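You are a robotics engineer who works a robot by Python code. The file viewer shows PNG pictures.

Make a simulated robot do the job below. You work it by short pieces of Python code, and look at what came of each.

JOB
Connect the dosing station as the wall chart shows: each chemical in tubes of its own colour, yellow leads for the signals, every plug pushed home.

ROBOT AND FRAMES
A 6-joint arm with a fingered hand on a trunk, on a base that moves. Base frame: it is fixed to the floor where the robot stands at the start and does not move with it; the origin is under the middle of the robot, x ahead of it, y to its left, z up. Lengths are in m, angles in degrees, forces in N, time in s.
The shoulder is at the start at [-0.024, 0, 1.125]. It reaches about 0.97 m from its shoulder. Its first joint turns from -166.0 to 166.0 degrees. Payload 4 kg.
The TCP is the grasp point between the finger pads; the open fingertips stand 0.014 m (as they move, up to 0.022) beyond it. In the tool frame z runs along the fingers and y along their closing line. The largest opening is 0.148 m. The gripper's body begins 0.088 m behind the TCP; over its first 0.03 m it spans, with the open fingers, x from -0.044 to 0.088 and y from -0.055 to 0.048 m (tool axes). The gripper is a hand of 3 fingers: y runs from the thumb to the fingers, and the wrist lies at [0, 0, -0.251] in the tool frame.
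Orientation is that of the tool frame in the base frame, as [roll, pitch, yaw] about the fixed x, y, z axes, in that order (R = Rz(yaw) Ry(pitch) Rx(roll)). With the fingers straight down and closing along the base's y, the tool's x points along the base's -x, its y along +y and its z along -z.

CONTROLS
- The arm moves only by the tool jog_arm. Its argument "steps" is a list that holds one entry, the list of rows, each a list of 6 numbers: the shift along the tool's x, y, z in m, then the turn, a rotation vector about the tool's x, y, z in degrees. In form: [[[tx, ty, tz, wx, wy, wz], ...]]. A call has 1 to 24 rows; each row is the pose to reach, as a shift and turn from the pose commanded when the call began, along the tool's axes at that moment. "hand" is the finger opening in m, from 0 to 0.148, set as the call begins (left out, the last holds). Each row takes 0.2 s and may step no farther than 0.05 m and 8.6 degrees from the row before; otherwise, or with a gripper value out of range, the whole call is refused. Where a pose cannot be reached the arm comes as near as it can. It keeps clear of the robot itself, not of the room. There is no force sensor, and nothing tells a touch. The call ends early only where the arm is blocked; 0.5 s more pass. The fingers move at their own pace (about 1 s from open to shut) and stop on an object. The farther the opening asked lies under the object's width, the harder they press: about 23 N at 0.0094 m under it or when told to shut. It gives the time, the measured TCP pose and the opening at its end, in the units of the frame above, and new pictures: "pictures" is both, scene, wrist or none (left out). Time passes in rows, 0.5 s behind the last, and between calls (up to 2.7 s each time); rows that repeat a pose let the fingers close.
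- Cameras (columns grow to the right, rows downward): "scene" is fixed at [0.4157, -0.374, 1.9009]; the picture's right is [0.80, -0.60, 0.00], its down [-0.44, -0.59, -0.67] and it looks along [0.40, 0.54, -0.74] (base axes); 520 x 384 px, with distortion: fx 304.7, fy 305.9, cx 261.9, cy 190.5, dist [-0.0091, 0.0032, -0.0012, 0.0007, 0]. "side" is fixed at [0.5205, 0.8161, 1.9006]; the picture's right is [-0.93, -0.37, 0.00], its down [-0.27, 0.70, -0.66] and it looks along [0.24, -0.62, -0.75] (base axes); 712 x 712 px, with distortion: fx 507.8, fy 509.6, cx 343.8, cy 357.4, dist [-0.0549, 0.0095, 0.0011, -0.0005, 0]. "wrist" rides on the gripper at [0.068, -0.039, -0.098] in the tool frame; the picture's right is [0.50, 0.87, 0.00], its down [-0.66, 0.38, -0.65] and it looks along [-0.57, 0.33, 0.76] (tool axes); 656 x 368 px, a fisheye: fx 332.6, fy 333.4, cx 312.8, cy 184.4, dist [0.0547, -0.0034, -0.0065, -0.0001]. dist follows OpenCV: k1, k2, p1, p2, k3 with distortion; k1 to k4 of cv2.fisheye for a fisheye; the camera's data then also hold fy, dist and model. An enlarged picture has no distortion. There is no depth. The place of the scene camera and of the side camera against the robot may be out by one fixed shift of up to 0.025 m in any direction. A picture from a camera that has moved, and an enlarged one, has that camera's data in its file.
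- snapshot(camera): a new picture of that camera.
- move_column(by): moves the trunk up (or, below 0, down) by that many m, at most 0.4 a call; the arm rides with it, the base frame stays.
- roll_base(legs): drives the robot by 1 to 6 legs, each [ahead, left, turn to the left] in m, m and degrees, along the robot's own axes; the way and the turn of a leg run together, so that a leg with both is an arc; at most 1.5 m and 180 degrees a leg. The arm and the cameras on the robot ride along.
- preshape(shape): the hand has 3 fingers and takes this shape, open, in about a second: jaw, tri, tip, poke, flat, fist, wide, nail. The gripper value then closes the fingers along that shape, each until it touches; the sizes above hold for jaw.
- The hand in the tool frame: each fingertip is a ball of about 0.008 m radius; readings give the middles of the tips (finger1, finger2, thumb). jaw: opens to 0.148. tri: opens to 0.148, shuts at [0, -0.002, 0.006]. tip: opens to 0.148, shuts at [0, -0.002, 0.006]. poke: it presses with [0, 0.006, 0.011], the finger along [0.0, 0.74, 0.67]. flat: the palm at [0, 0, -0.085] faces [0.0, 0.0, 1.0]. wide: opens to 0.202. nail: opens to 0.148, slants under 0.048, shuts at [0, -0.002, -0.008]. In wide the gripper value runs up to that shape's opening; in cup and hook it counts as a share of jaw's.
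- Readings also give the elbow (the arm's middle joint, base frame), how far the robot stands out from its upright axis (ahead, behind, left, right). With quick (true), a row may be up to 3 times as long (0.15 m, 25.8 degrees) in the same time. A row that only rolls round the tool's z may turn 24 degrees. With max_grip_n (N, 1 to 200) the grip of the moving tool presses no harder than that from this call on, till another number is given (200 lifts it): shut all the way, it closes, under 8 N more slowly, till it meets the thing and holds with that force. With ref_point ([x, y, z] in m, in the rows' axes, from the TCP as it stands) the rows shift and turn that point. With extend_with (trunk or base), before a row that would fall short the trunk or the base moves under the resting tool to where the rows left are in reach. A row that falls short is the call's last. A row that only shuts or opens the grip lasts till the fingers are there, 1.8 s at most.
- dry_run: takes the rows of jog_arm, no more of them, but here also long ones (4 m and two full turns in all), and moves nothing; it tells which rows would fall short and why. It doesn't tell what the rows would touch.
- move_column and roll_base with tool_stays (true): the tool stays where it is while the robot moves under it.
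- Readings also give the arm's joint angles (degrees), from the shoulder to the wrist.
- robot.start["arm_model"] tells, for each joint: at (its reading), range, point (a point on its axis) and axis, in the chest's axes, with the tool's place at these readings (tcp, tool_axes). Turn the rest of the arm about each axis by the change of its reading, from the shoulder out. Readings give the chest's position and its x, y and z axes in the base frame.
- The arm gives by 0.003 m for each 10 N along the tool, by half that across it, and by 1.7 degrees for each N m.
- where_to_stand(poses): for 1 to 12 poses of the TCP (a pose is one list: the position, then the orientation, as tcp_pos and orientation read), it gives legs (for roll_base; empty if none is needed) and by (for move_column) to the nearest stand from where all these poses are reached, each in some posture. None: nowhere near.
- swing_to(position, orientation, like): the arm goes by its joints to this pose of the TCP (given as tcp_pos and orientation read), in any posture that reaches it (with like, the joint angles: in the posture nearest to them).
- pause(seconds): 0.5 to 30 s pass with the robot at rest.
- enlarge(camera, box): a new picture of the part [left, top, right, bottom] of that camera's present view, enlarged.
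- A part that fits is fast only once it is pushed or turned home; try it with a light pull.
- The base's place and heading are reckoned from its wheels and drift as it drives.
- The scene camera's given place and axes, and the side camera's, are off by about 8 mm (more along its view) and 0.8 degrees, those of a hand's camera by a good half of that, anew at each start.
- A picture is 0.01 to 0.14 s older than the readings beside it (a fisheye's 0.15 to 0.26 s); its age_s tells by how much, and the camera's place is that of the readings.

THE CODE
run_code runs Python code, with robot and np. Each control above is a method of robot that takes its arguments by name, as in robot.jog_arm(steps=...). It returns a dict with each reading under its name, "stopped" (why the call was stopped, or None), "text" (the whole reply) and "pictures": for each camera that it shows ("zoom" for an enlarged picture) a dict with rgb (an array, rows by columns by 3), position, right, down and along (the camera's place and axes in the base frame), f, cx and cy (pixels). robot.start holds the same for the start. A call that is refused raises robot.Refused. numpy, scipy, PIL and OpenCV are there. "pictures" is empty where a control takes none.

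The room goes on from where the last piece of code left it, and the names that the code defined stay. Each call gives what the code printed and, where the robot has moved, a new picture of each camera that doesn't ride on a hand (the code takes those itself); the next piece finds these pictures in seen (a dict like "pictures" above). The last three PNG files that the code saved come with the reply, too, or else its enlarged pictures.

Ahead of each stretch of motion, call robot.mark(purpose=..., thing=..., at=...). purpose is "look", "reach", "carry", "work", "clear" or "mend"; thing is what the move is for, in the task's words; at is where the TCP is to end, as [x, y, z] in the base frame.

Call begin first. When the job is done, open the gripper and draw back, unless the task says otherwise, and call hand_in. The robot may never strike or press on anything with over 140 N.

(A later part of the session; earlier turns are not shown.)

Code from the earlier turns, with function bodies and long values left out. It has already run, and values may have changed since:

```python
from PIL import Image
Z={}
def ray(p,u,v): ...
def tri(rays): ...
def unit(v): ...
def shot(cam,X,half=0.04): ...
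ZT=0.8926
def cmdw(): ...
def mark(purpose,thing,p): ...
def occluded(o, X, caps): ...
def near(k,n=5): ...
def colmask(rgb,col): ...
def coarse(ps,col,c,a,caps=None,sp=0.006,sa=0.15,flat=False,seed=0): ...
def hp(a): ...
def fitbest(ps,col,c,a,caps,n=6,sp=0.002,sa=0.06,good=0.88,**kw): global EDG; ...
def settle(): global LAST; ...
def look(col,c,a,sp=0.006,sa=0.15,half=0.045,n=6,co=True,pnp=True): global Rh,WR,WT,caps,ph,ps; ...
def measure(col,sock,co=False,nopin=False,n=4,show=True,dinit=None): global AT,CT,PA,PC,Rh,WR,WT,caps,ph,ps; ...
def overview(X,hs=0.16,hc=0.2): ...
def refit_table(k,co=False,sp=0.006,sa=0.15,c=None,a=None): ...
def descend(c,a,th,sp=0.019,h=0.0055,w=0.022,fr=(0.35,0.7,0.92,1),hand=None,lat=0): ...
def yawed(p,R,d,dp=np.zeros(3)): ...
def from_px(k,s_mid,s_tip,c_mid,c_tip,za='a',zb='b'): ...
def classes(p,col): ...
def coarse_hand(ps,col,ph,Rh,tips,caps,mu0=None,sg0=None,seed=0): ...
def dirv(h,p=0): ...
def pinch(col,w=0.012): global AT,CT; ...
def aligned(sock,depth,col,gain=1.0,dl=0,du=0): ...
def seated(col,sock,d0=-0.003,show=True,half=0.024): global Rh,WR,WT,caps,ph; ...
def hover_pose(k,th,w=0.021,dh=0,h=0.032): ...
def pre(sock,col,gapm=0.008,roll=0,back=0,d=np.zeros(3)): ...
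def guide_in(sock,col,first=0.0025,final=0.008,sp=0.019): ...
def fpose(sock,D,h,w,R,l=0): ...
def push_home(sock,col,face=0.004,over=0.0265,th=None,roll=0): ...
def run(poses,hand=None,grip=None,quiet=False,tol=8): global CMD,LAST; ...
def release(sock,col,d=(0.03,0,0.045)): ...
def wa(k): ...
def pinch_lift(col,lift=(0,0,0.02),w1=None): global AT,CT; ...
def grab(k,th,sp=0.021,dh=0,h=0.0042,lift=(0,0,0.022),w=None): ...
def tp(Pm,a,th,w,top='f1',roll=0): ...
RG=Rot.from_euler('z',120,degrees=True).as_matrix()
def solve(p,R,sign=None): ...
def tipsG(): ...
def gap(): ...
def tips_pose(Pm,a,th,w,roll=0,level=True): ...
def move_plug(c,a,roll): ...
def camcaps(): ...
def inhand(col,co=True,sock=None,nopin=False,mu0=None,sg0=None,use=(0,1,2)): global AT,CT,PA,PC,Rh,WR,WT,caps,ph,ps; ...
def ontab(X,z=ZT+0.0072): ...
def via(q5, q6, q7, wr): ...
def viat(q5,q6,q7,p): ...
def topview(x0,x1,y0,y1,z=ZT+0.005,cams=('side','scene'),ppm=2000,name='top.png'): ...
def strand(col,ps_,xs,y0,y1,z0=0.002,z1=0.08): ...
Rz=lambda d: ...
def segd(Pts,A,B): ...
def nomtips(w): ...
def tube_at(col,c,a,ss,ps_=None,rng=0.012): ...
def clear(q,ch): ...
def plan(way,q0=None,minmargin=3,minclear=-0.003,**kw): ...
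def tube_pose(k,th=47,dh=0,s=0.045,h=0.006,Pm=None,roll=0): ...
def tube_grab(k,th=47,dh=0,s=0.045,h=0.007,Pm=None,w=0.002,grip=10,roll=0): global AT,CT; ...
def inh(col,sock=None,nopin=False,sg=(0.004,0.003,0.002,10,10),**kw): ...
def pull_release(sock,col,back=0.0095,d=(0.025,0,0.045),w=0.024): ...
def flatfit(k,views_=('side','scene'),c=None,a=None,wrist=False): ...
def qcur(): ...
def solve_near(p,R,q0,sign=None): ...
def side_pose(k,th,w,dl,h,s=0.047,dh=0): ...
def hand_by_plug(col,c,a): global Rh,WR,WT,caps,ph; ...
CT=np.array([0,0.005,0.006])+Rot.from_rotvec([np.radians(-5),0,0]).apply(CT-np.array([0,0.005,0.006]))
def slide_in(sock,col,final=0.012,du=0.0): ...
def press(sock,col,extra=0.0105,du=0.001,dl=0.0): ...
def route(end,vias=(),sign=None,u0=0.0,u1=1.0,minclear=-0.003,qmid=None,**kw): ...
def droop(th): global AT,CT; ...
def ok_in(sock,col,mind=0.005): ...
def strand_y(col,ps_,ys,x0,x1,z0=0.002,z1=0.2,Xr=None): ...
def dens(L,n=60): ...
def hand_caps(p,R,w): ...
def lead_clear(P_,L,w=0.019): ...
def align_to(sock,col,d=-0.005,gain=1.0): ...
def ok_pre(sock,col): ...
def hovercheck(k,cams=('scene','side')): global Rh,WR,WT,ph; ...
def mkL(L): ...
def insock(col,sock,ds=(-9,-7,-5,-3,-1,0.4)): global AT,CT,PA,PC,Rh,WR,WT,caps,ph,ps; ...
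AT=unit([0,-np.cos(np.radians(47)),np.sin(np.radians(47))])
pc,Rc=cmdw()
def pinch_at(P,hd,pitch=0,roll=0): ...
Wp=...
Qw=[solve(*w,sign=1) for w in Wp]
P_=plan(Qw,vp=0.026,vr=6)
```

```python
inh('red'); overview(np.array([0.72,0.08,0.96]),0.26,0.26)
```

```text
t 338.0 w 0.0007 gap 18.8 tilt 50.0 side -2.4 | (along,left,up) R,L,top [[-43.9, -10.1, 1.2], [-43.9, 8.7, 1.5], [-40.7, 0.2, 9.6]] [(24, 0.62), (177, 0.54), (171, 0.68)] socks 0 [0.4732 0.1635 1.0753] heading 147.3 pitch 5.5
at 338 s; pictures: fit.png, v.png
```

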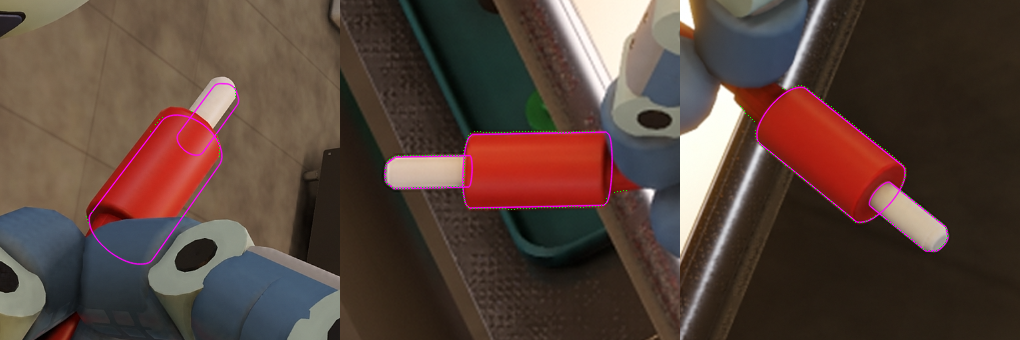

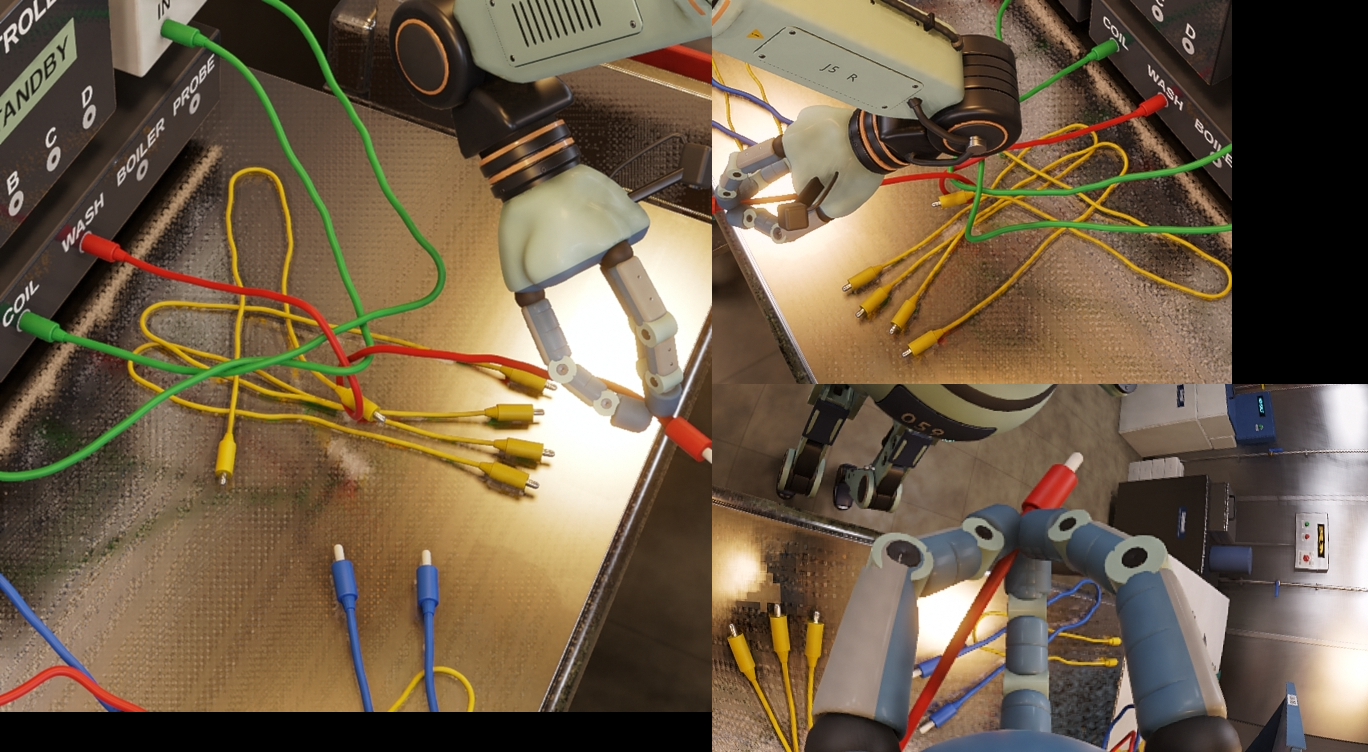

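```python
X=np.array([0.725,0.07,ZT+0.055]); p1=shot('scene',X,0.065); p2=shot('side',X,0.065); Z['a']=p2; Z['b']=p1
im=Image.new('RGB',(1500,712)); im.paste(Image.fromarray(p1['rgb']).resize((788,582),Image.BICUBIC),(0,0)); im.paste(Image.fromarray(p2['rgb']),(788,0)); im.save('v.png')
```

```text
at 338 s; pictures: v.png
```

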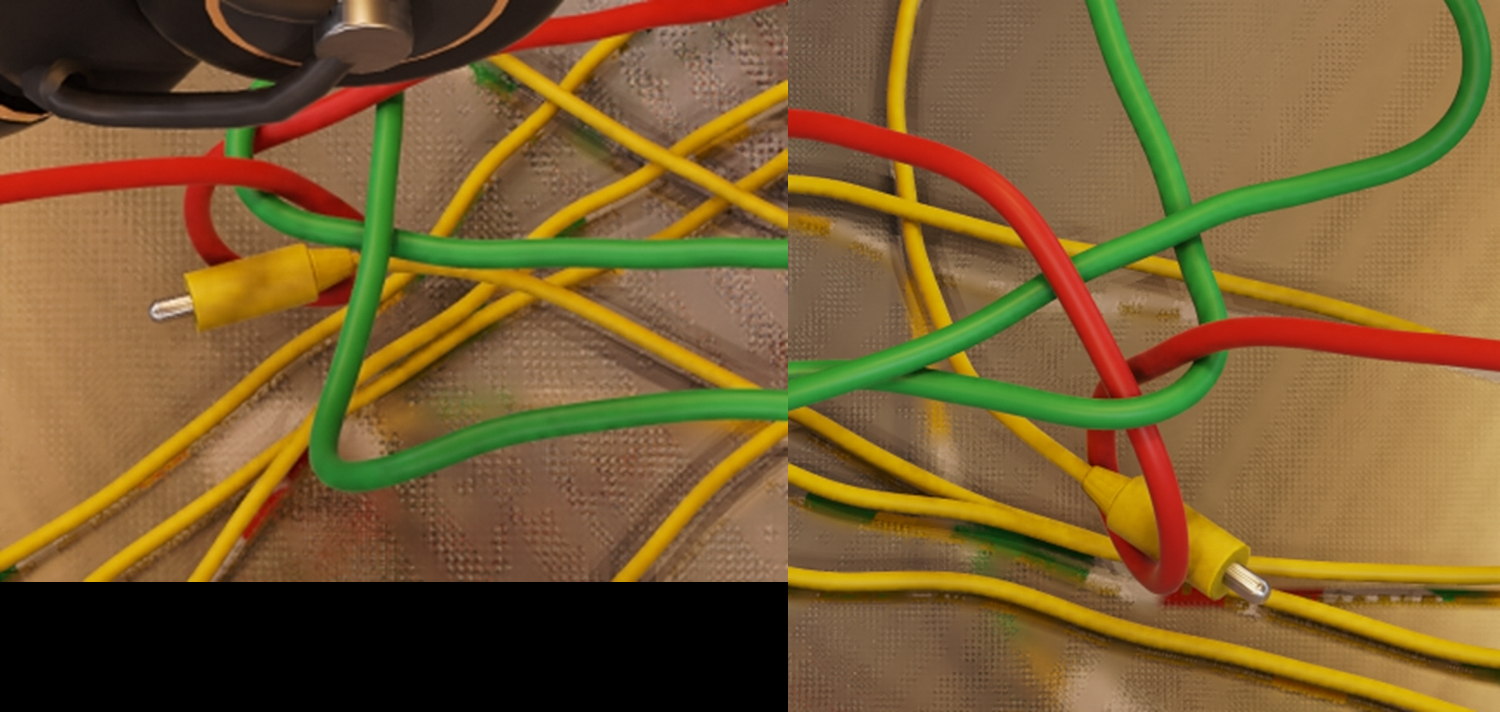

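```python
pc,Rc=cmdw(); ph=pc+np.array([0.001,0.001,0.0])
Wp=[pinch_at([0.525,0.20,1.095],130,3),pinch_at([0.555,0.265,1.12],112,3)]
Qw=[solve(*w,sign=1) for w in Wp]; print(np.degrees(Qw).round()); P_=plan(Qw,vp=0.026,vr=6); mark('carry','second plug of the second red tube, to PUMP 1 OUT',Wp[-1][0]); run(P_)
```

```text
[[  26.   12.  114.   23.   98. -103.]
 [  23.    4.  120.   38.   92.  -88.]]
rows 8 min clear 0.194 panel7 at 0 margin 14 min|q6| 92 end q [ 23.   4. 120.  38.  92. -88.]
t 340.0 err [-1.4  0.7  0.6] [-0.3 -0.2  0.3] w 0.0006 tips [[4.6, 2.0, 3.2], [-8.6, 7.2, 7.6], [0.7, -9.3, 6.3]] q [ 23.   4. 119.  38.  92. -88.]
at 340 s; pictures: scene, side
```

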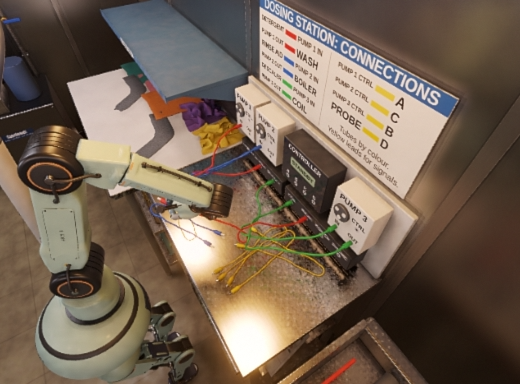

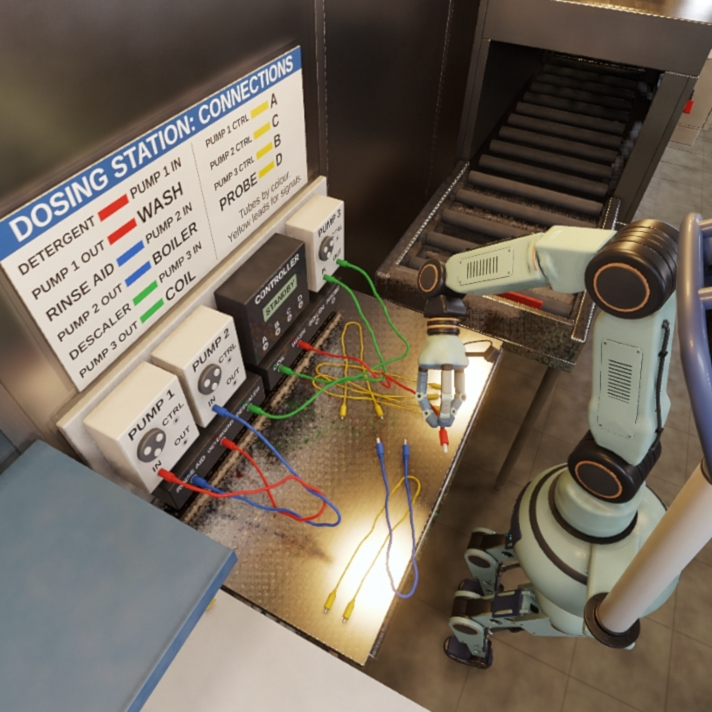

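```python
inh('red',use=(1,2)); overview(np.array([0.72,0.12,0.98]),0.22,0.22)
```

```text
t 340.0 w 0.0006 gap 19.0 tilt 54.0 side -2.1 | (along,left,up) R,L,top [[-43.5, -8.8, 1.3], [-44.0, 10.1, 1.9], [-41.5, 2.2, 11.1]] [(84, 0.98), (162, 0.95)] socks 0 [0.5376 0.3059 1.1191] heading 112.0 pitch -1.3
at 340 s; pictures: fit.png, v.png
```

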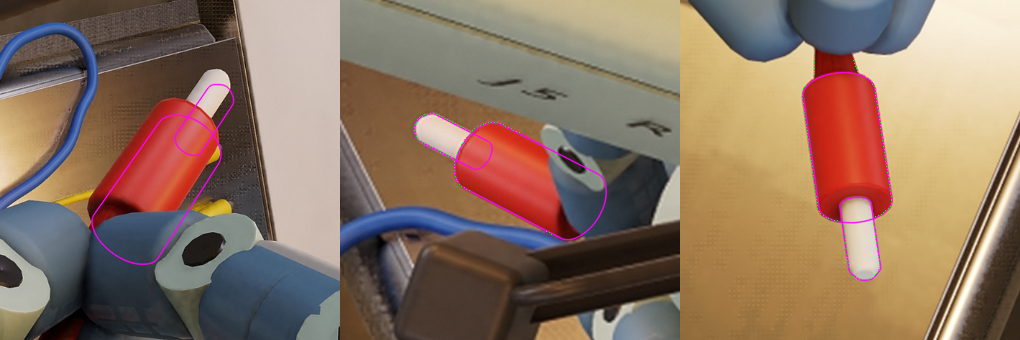

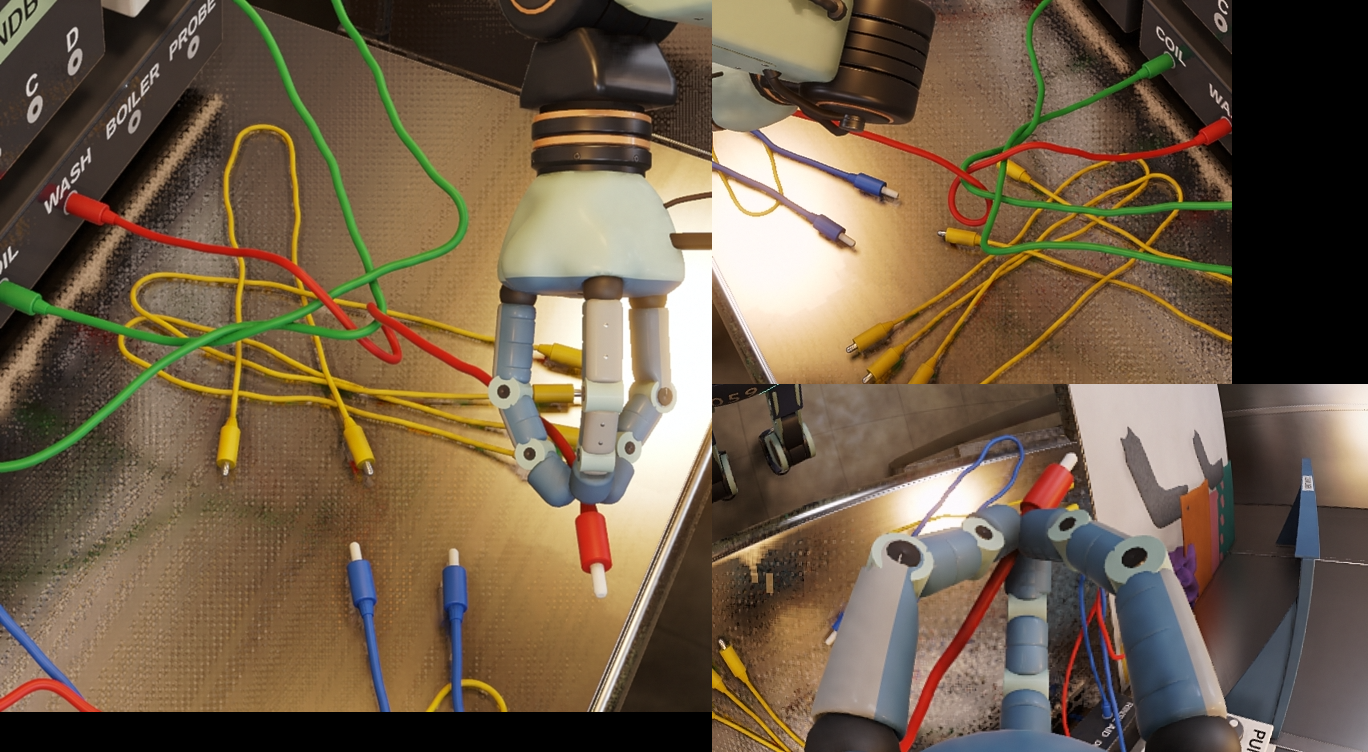

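```python
pc,Rc=cmdw(); ph=pc+np.array([0.0,0.001,0.0005])
Wp=[pinch_at([0.59,0.335,1.13],96,3),pinch_at([0.645,0.405,1.135],78,3)]
Qw=[solve(*w,sign=1) for w in Wp]; print(np.degrees(Qw).round()); P_=plan(Qw,vp=0.024,vr=6); mark('carry','second plug of the second red tube, to PUMP 1 OUT',Wp[-1][0]); run(P_)
```

```text
[[ 17.   0. 126.  54.  82. -77.]
 [  4.  -4. 130.  70.  62. -65.]]
rows 9 min clear 0.237 shelf2 at 8 margin 17 min|q6| 62 end q [  4.  -4. 130.  70.  62. -65.]
t 342.3 err [-0.1  0.2 -0.8] [-0.4 -0.   0.3] w 0.0002 tips [[3.9, 1.9, 3.6], [-8.1, 7.3, 7.6], [0.3, -8.5, 6.2]] q [  4.  -4. 130.  70.  62. -65.]
at 342 s; pictures: scene, side
```

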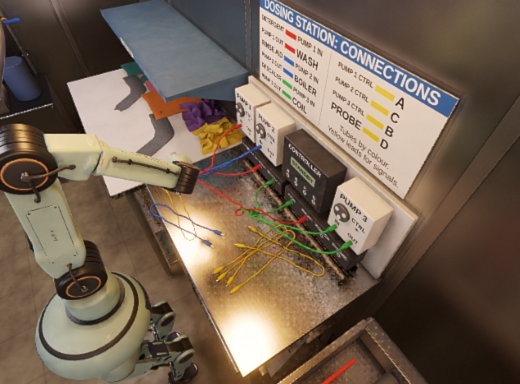

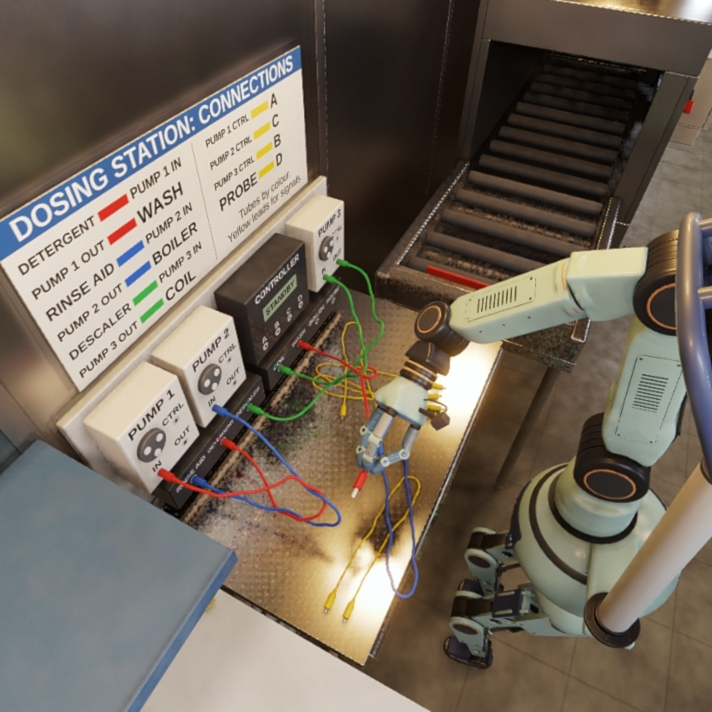

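```python
inh('red',use=(1,2)); overview(np.array([0.76,0.18,1.0]),0.24,0.24)
```

```text
t 342.3 w 0.0002 gap 17.9 tilt 99.0 side -1.3 | (along,left,up) R,L,top [[-35.1, -14.6, -25.4], [-36.0, 3.3, -26.3], [-40.0, -3.8, -18.5]] [(182, 0.89)] socks 0 [0.6486 0.4481 1.1309] heading 78.0 pitch -42.3
at 343 s; pictures: fit.png, v.png
```

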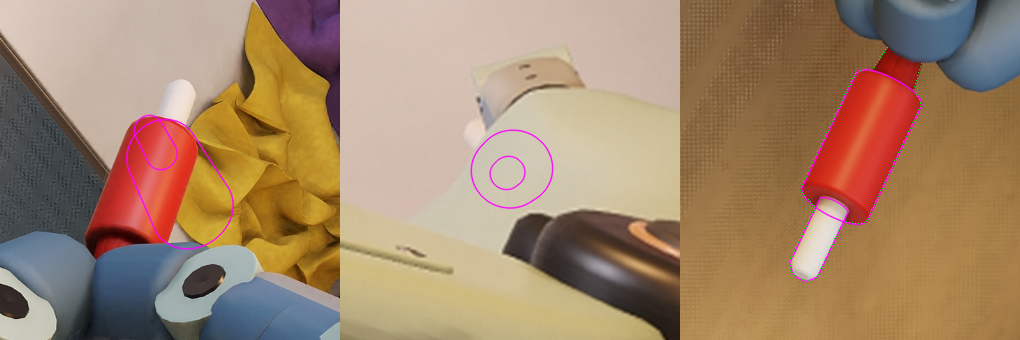

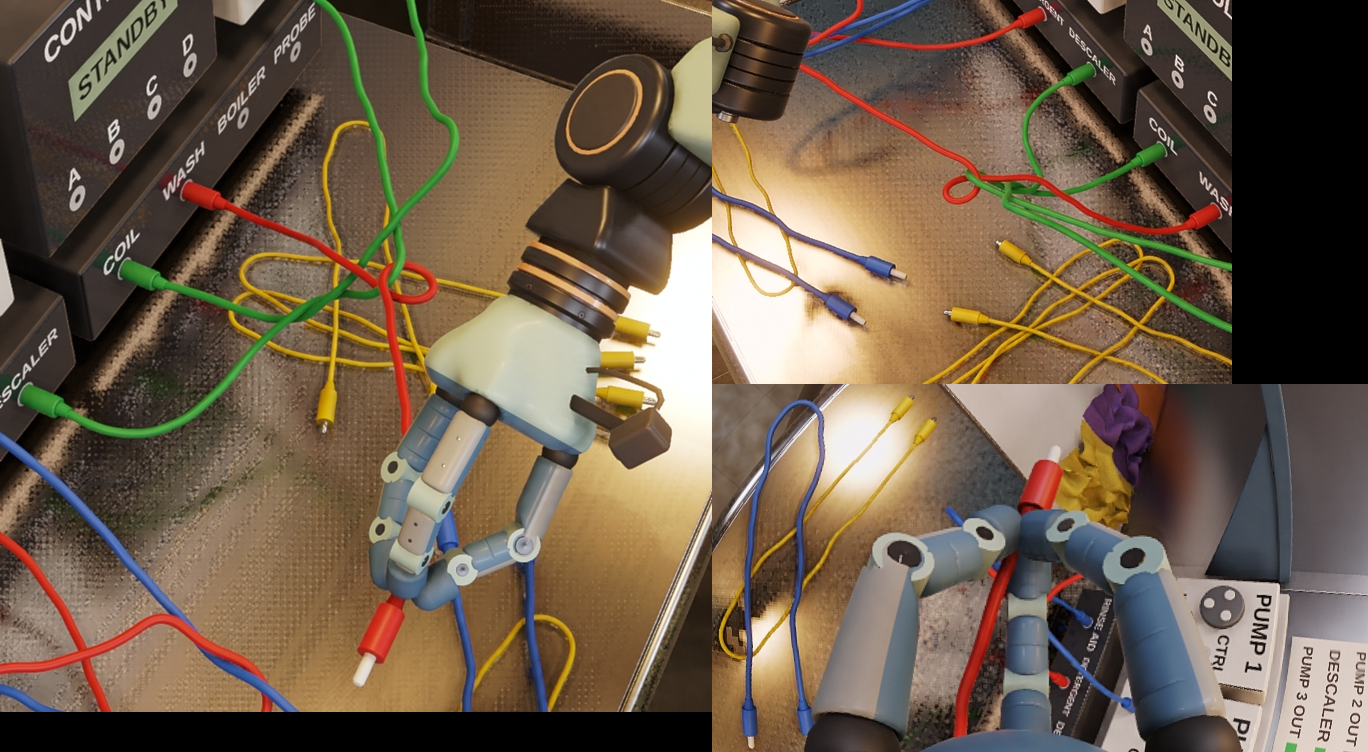

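```python
AT=unit([-0.04,-np.cos(np.radians(54)),np.sin(np.radians(54))]); TG=tipsG(); CT=(TG[0]+TG[1])/2+0.044*AT+0.0015*np.array([0,np.sin(np.radians(54)),np.cos(np.radians(54))])
X,_=tri([ray(Z['a'],392,282),ray(Z['b'],975-712,180)])[:2]; print(X)
p1=shot('scene',X,0.05); p2=shot('side',X,0.05)
im=Image.new('RGB',(1500,712)); im.paste(Image.fromarray(p1['rgb']).resize((788,582),Image.BICUBIC),(0,0)); im.paste(Image.fromarray(p2['rgb']),(788,0)); im.save('v.png')
```

```text
[0.7457 0.1557 1.0578]
at 343 s; pictures: v.png
```

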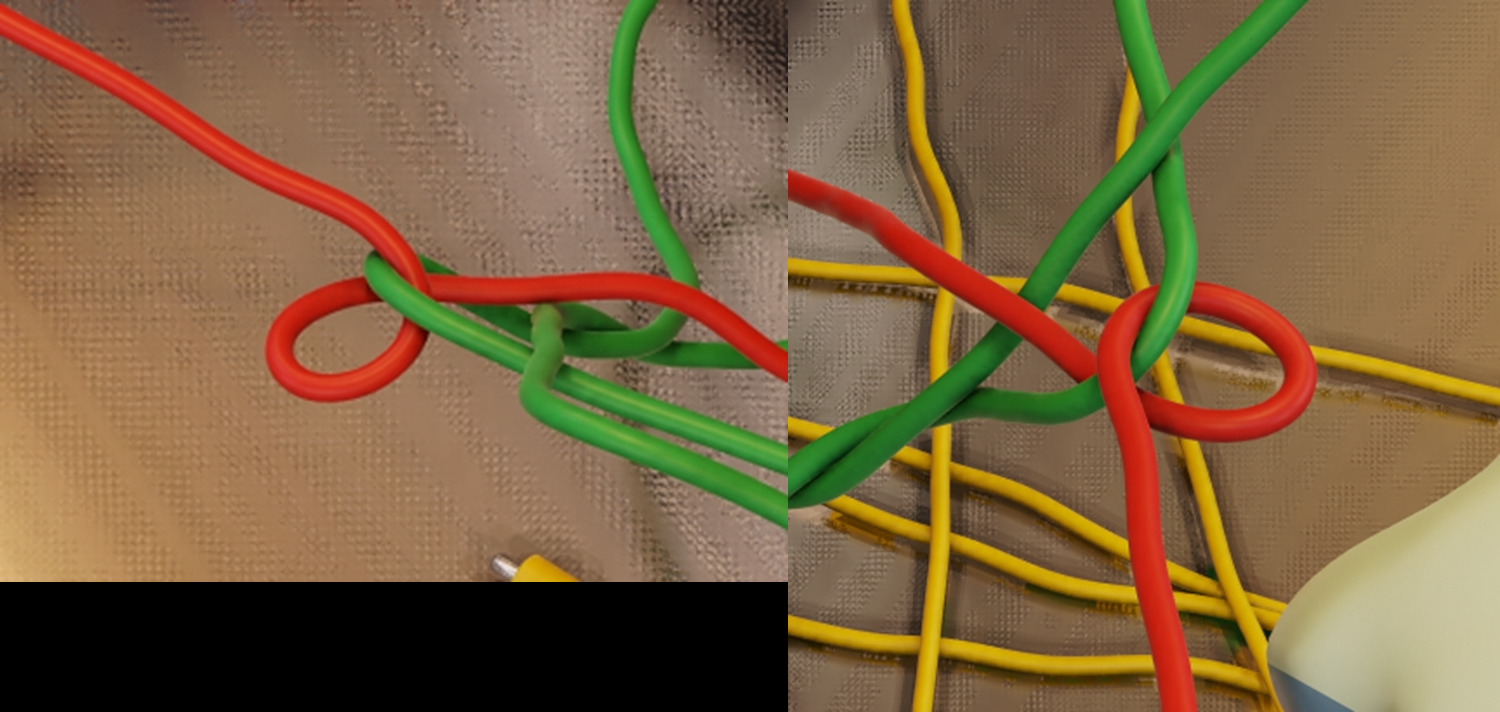

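```python
import inspect
print([n for n in ['run','plan','route','solve','pre','inh','insock','press','pull_release','slide_in','align_to','overview','topview','tube_pose','tube_grab','hovercheck','droop','pinch_at','views','look'] if n in globals()])
print(cmdw(), qcur())
```

```text
['run', 'plan', 'route', 'solve', 'pre', 'inh', 'insock', 'press', 'pull_release', 'slide_in', 'align_to', 'overview', 'topview', 'tube_pose', 'tube_grab', 'hovercheck', 'droop', 'pinch_at', 'views', 'look']
(array([0.6424, 0.4007, 1.1432]), array([[-0.3692,  0.907 ,  0.2026],
       [ 0.5787,  0.0538,  0.8138],
       [ 0.7272,  0.4177, -0.5448]])) [ 0.0725 -0.0711  2.2654  1.2289  1.0816 -1.1378]
at 343 s; pictures: none, as the robot has not moved
```

```python
Z=overview(np.array([0.76,0.25,1.05]),hs=0.33,hc=0.36)
s=robot.snapshot(camera='side')['pictures']['side']
from PIL import Image
Image.fromarray(s['rgb']).save('side.png')
```

```text
at 343 s; pictures: v.png, side.png
```

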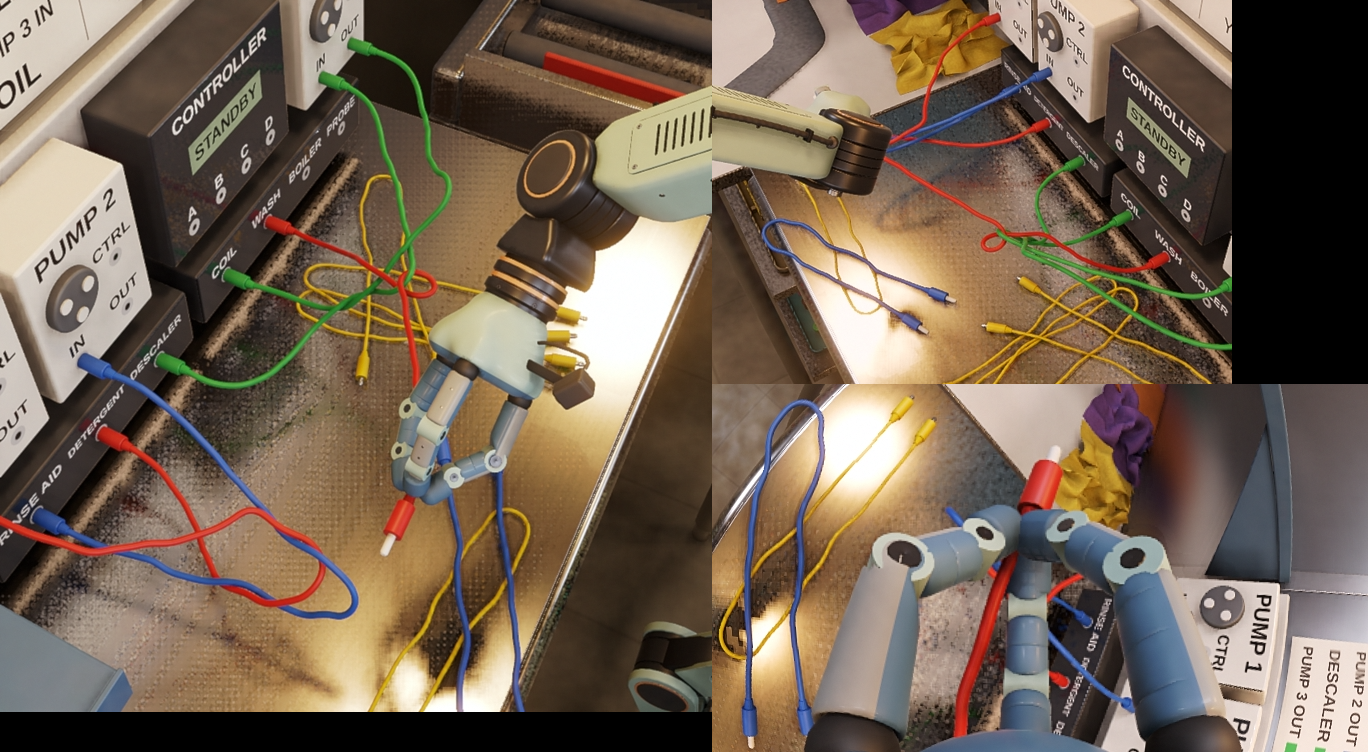

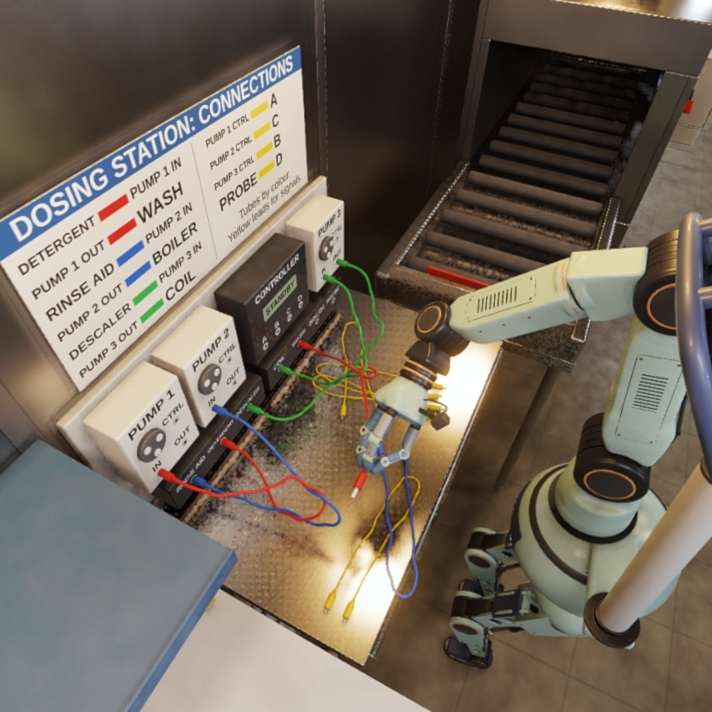

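```python
Z=overview(np.array([0.76,0.14,1.05]),hs=0.09,hc=0.09)
```

```text
Traceback (most recent call last):
  File "code254", line 2, in <module>
    Z=overview(np.array([0.76,0.14,1.05]),hs=0.09,hc=0.09)
  File "code44", line 3, in overview
    p1=shot('side',X,hs); p2=shot('scene',X,hc); pw=setpose(robot.snapshot(camera='wrist')['pictures']['wrist'],WT,WR); Z['a']=p1;Z['b']=p2;Z['w']=pw
                                                                                                                        ~^^^^^
TypeError: 'NoneType' object does not support item assignment
at 343 s; pictures: 1877_zoom.png, 1878_zoom.png
```

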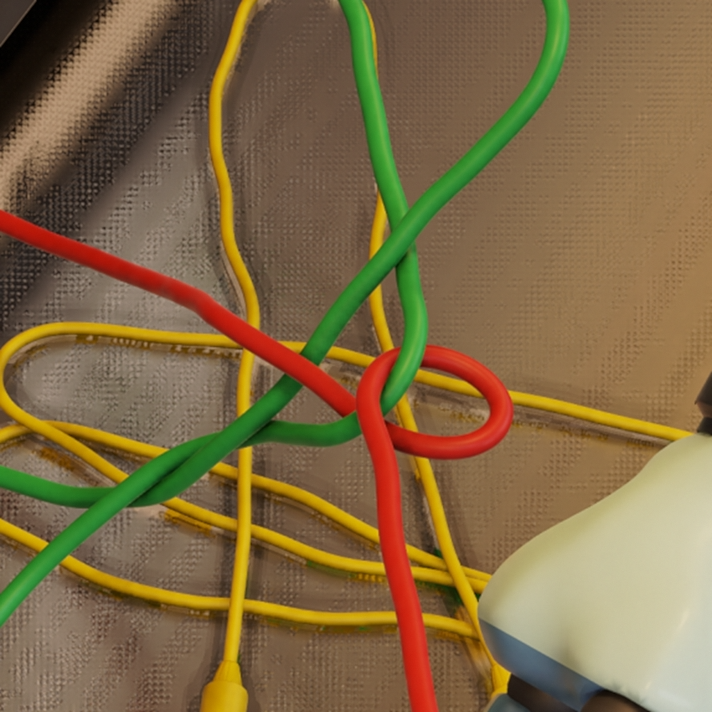

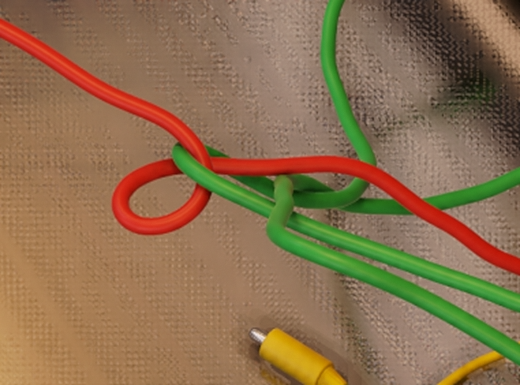

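```python
Z={}
print(np.degrees(qcur()).round(1))
import dis
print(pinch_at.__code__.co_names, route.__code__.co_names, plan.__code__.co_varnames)
end=pinch_at(np.array([0.775,0.52,1.125]),62)
print(end[0].round(3))
for sg in (1,-1):
    try: print(sg,np.degrees(solve(end[0],end[1],sg)).round(1))
    except Exception as e: print(sg,'ERR',e)
```

```text
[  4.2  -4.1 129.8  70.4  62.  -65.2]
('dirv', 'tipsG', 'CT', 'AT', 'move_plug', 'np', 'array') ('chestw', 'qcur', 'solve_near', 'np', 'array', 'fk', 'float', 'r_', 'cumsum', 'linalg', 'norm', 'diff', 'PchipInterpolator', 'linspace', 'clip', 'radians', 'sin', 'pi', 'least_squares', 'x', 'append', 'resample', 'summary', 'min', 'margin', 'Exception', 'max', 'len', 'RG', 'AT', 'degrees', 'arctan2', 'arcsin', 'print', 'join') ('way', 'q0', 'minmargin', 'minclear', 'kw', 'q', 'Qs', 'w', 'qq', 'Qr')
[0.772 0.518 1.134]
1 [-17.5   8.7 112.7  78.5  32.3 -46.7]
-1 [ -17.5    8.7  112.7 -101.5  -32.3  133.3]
at 343 s; pictures: none, as the robot has not moved
```

```python
P_=route(end,[],sign=1,vp=0.018,vr=4)
print(len(P_)); 
for p,R in P_: print(p.round(3), round(float(np.linalg.norm(p-np.array([0.915,0.052,0.957]))),3))
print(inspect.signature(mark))
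```

```text
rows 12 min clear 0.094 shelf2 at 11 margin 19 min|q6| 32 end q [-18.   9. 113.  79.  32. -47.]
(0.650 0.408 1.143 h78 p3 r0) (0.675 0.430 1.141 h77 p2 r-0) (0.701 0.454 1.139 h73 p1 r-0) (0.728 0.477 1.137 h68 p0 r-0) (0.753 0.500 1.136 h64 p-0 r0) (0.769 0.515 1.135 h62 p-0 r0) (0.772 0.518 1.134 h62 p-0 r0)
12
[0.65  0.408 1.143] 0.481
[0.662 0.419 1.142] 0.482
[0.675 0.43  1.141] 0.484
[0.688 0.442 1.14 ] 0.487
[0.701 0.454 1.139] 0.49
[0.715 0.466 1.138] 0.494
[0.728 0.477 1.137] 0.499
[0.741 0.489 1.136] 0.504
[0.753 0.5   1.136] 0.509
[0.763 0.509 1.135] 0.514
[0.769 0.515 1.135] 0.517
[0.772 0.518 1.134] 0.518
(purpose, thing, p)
at 343 s; pictures: none, as the robot has not moved
```

```python
mark('carry','red tube plug to PUMP 1 OUT',end[0])
r=run(P_)
print(gap())
```

```text
t 345.4 err [ 1.3 -1.7 -0.5] [-0.1  0.  -0.1] w 0.0004 tips [[3.9, 1.9, 3.6], [-8.1, 7.3, 7.6], [0.3, -8.5, 6.2]] q [-18.   9. 112.  78.  32. -46.]
17.948816116947658
at 345 s; pictures: scene, side
```

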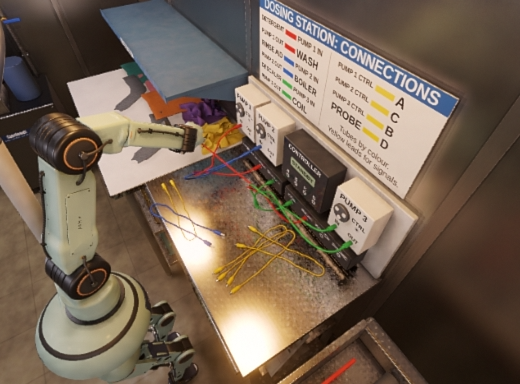

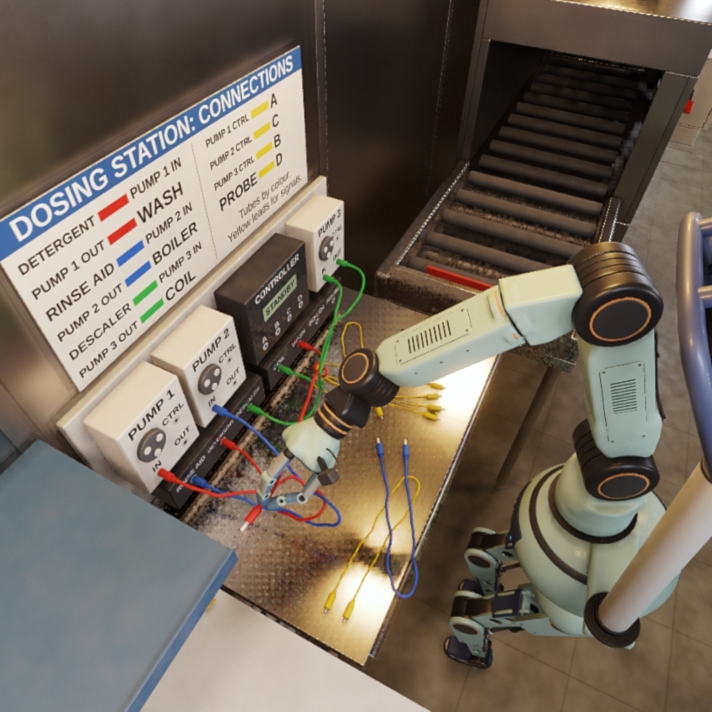

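```python
overview(np.array([0.82,0.25,1.05]),hs=0.25,hc=0.27)
```

```text
at 346 s; pictures: v.png
```

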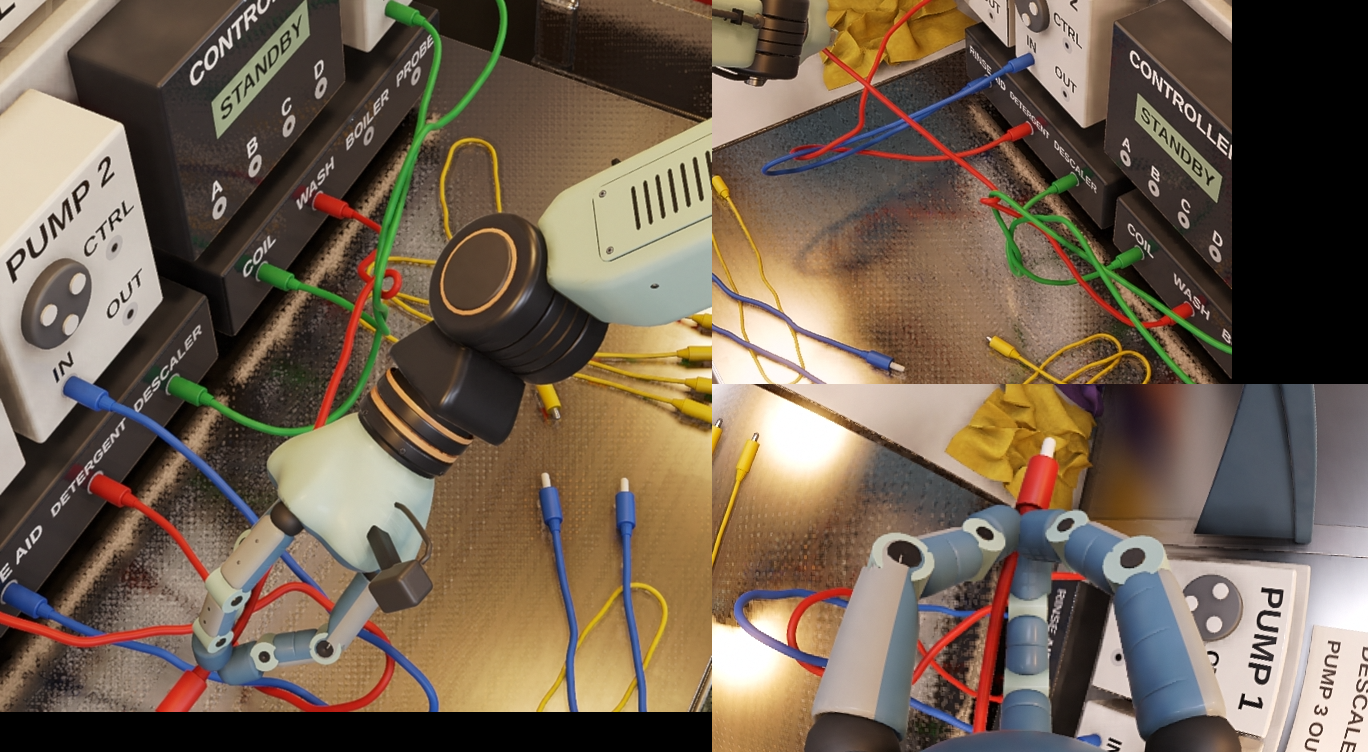

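```python
X=tri([(Z['a'],(378,275)),(Z['b'],(995-712,203))]) if False else None
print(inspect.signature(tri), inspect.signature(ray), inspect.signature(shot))
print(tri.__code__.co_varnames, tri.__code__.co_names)
```

```text
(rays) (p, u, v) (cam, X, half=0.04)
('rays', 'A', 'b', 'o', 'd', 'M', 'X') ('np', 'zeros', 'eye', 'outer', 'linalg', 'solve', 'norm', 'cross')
at 346 s; pictures: none, as the robot has not moved
```

```python
X=tri([ray(Z['a'],380,278),ray(Z['b'],993-712,203)]); print(X)
X0=X[0] if isinstance(X,tuple) else X
overview(X0,hs=0.05,hc=0.06)
```

```text
(array([0.817 , 0.205 , 1.0819]), [np.float64(0.003440715870293516), np.float64(0.003440715870293496)])
at 346 s; pictures: v.png
```

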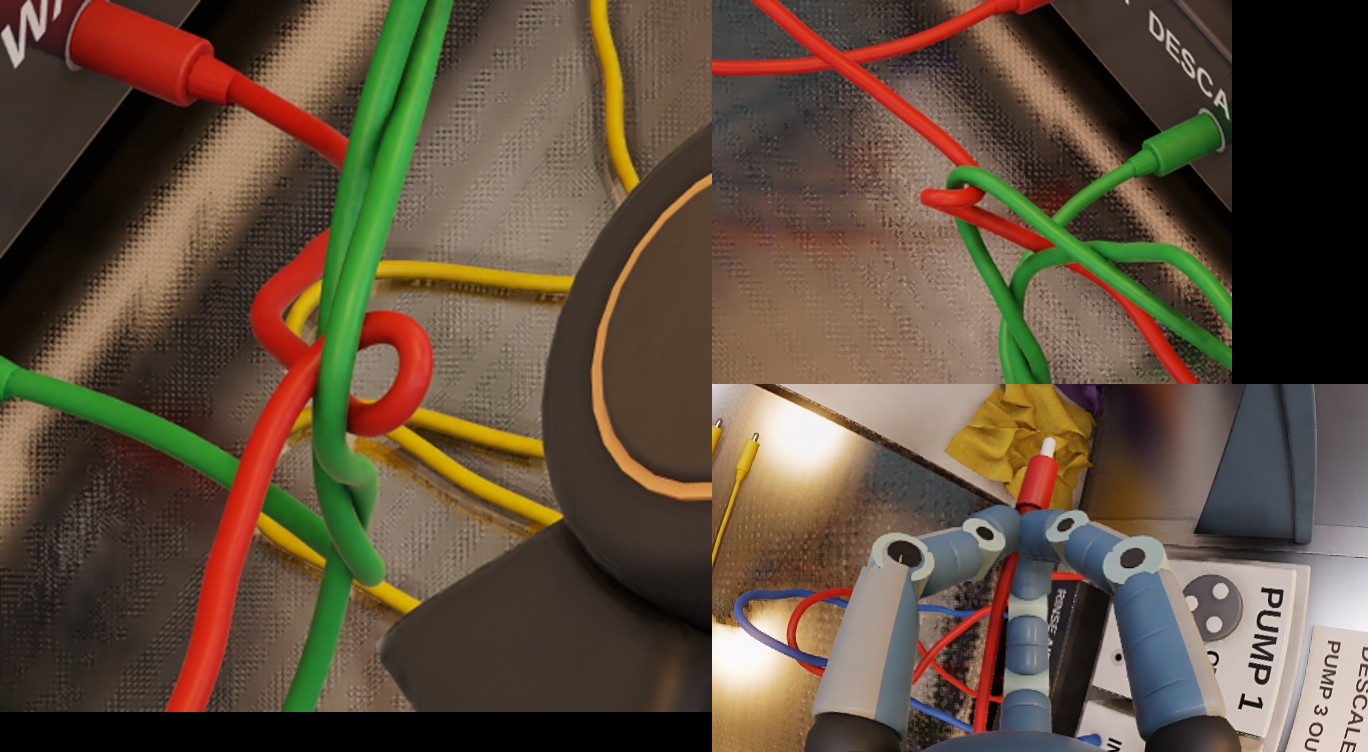

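```python
inh('red')
```

```text
t 345.4 w 0.0004 gap 17.9 tilt 62.5 side -17.4 | (along,left,up) R,L,top [[-48.5, -6.7, 0.1], [-44.7, 10.8, 0.2], [-45.4, 3.5, 8.8]] [(146, 0.65), (164, 0.9)] socks 0 [0.7887 0.5625 1.1198] heading 77.1 pitch -8.3
at 346 s; pictures: fit.png
```

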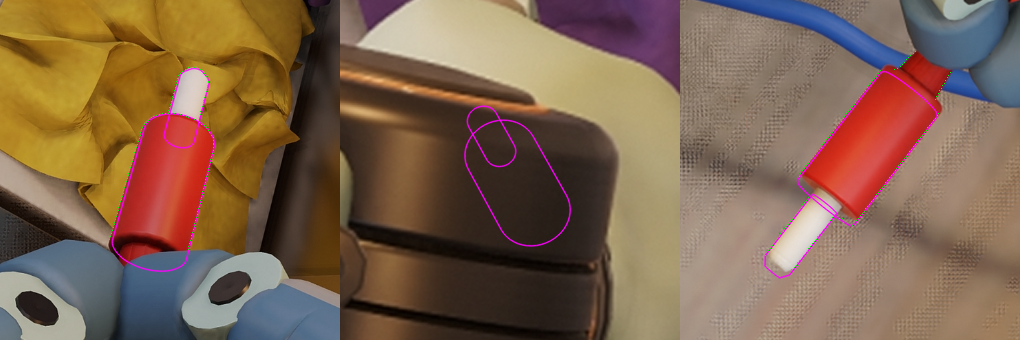

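```python
print(AT, CT)
AT_meas=AT.copy(); CT_meas=CT.copy()
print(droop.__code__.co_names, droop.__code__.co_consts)
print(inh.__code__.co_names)
T=tipsG(); print(T)
```

```text
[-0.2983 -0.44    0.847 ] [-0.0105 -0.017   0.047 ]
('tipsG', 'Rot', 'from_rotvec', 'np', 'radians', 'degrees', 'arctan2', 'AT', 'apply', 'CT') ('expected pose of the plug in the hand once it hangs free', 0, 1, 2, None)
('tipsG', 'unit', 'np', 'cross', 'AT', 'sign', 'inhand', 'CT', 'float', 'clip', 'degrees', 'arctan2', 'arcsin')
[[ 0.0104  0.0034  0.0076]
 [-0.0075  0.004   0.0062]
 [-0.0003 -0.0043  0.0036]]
at 346 s; pictures: none, as the robot has not moved
```

```python
T=tipsG(); pc=(T[1]+T[2])/2 if False else None
# nominal in-hand pose: tilt 57, side -6, face 46 mm ahead of the pinch
pin_=CT_meas-0.046*AT_meas
th,sd=np.radians(57),np.radians(-6)
AT=np.array([np.sin(sd),-np.cos(sd)*np.cos(th),np.cos(sd)*np.sin(th)]); CT=pin_+0.046*AT
print(pin_,CT,AT)
for roll in (-15,0,15):
    e=pre('P1OUT','red',gapm=0.018,roll=roll)
    print(roll,e[0].round(3),[np.degrees(solve(e[0],e[1],sg)).round(0) for sg in (1,-1)])
```

```text
[0.0032 0.0033 0.008 ] [-0.0016 -0.0217  0.0464] [-0.1045 -0.5417  0.8341]
-15 [0.904 0.467 1.079] [array([-37.,  31.,  91., -86.,  50., 159.]), array([-37.,  31.,  91.,  94., -50., -21.])]
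0 [0.904 0.466 1.08 ] [array([-34.,  27.,  96., -89.,  39., 174.]), array([-34.,  27.,  96.,  91., -39.,  -6.])]
15 [0.904 0.464 1.081] [array([ -31.,   24.,  101., -100.,   29., -165.]), array([-31.,  24., 101.,  80., -29.,  15.])]
at 346 s; pictures: none, as the robot has not moved
```

```python
end=pre('P1OUT','red',gapm=0.018,roll=0)
P_=route(end,[np.array([0.83,0.49,1.12])],sign=-1,u0=0.0,u1=0.85,vp=0.025,vr=6)
for p,R in P_:
    Rg=R@RG if RG.shape==(3,3) else R
    f=p+Rg@CT; a=Rg@AT
    print(p.round(3),(f+0.016*a).round(3), round(float(np.linalg.norm(p-np.array([0.915,0.052,0.957]))),3))
```

```text
rows 15 min clear 0.025 shelf8 at 11 margin 34 min|q6| 0 end q [-34.  27.  96.  91. -39.  -6.]
(0.781 0.513 1.133 h62 p-3 r-0) (0.801 0.503 1.129 h51 p-5 r-0) (0.818 0.495 1.124 h40 p-5 r-0) (0.834 0.489 1.119 h28 p-5 r-0) (0.850 0.483 1.112 h16 p-4 r-0) (0.867 0.476 1.104 h5 p-2 r-0) (0.888 0.470 1.091 h-4 p-0 r0) (0.904 0.466 1.080 h-5 p-0 r0) (0.904 0.466 1.080 h-5 p-0 r0)
[0.781 0.513 1.133] [0.815 0.57  1.122] 0.511
[0.791 0.508 1.131] [0.83  0.561 1.119] 0.503
[0.801 0.503 1.129] [0.845 0.552 1.116] 0.496
[0.81  0.499 1.126] [0.858 0.543 1.113] 0.489
[0.818 0.495 1.124] [0.871 0.534 1.11 ] 0.483
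[0.826 0.492 1.121] [0.882 0.525 1.108] 0.478
[0.834 0.489 1.119] [0.893 0.516 1.105] 0.473
[0.842 0.486 1.116] [0.904 0.507 1.103] 0.468
[0.85  0.483 1.112] [0.914 0.498 1.1  ] 0.462
[0.858 0.48  1.108] [0.924 0.488 1.097] 0.457
[0.867 0.476 1.104] [0.933 0.478 1.094] 0.452
[0.877 0.473 1.098] [0.944 0.469 1.09 ] 0.446
[0.888 0.47  1.091] [0.954 0.461 1.084] 0.44
[0.899 0.467 1.084] [0.965 0.458 1.077] 0.434
[0.904 0.466 1.08 ] [0.97  0.456 1.073] 0.432
at 346 s; pictures: none, as the robot has not moved
```

```python
mark('carry','red tube plug to PUMP 1 OUT',end[0])
r=run(P_); print(gap())
```

```text
t 348.9 err [-1.   2.   0.1] [-0.1 -0.1  0.1] w 0.0004 tips [[3.9, 1.9, 3.6], [-8.1, 7.3, 7.6], [0.3, -8.5, 6.2]] q [-34.  27.  96.  90. -39.  -6.]
17.948816116947658
at 349 s; pictures: scene, side
```

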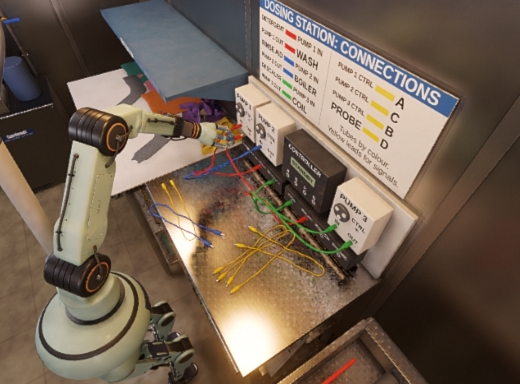

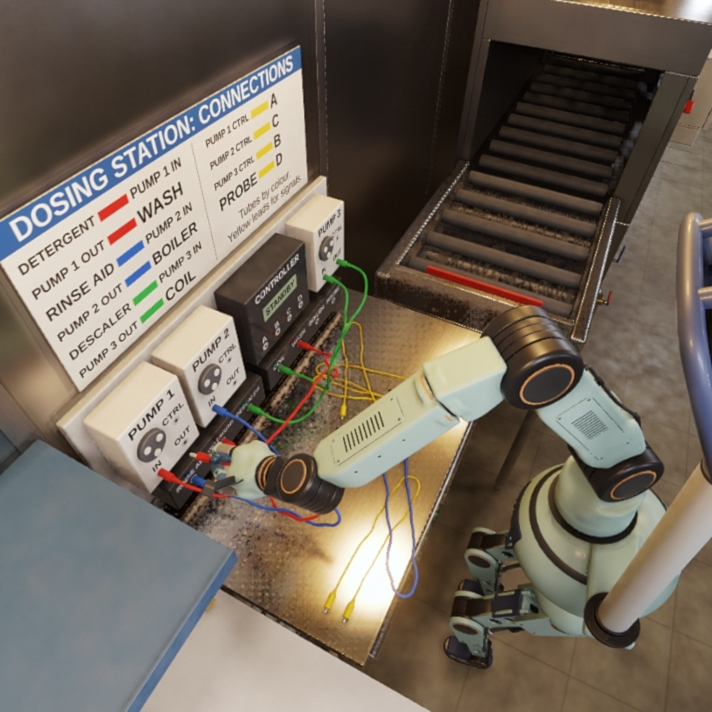

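```python
inh('red',sock='P1OUT')
overview(np.array([0.85,0.25,1.03]),hs=0.25,hc=0.27)
```

```text
t 348.9 w 0.0004 gap 17.9 tilt 60.5 side -17.4 | (along,left,up) R,L,top [[-48.1, -7.5, 0.2], [-44.2, 10.0, 0.4], [-44.7, 2.6, 8.9]] [(143, 0.83), (118, 0.98), (153, 0.86)] socks 3 [0.9523 0.4676 1.0699] heading 6.3 pitch -3.3
  tip (depth,left,up) [-22.72  14.77  -3.44] face [-38.29  11.59  -2.54] yaw 11.6 pitch -3.3 hand-cmd [-1.3  0.1 -0.4]
at 349 s; pictures: fit.png, v.png
```

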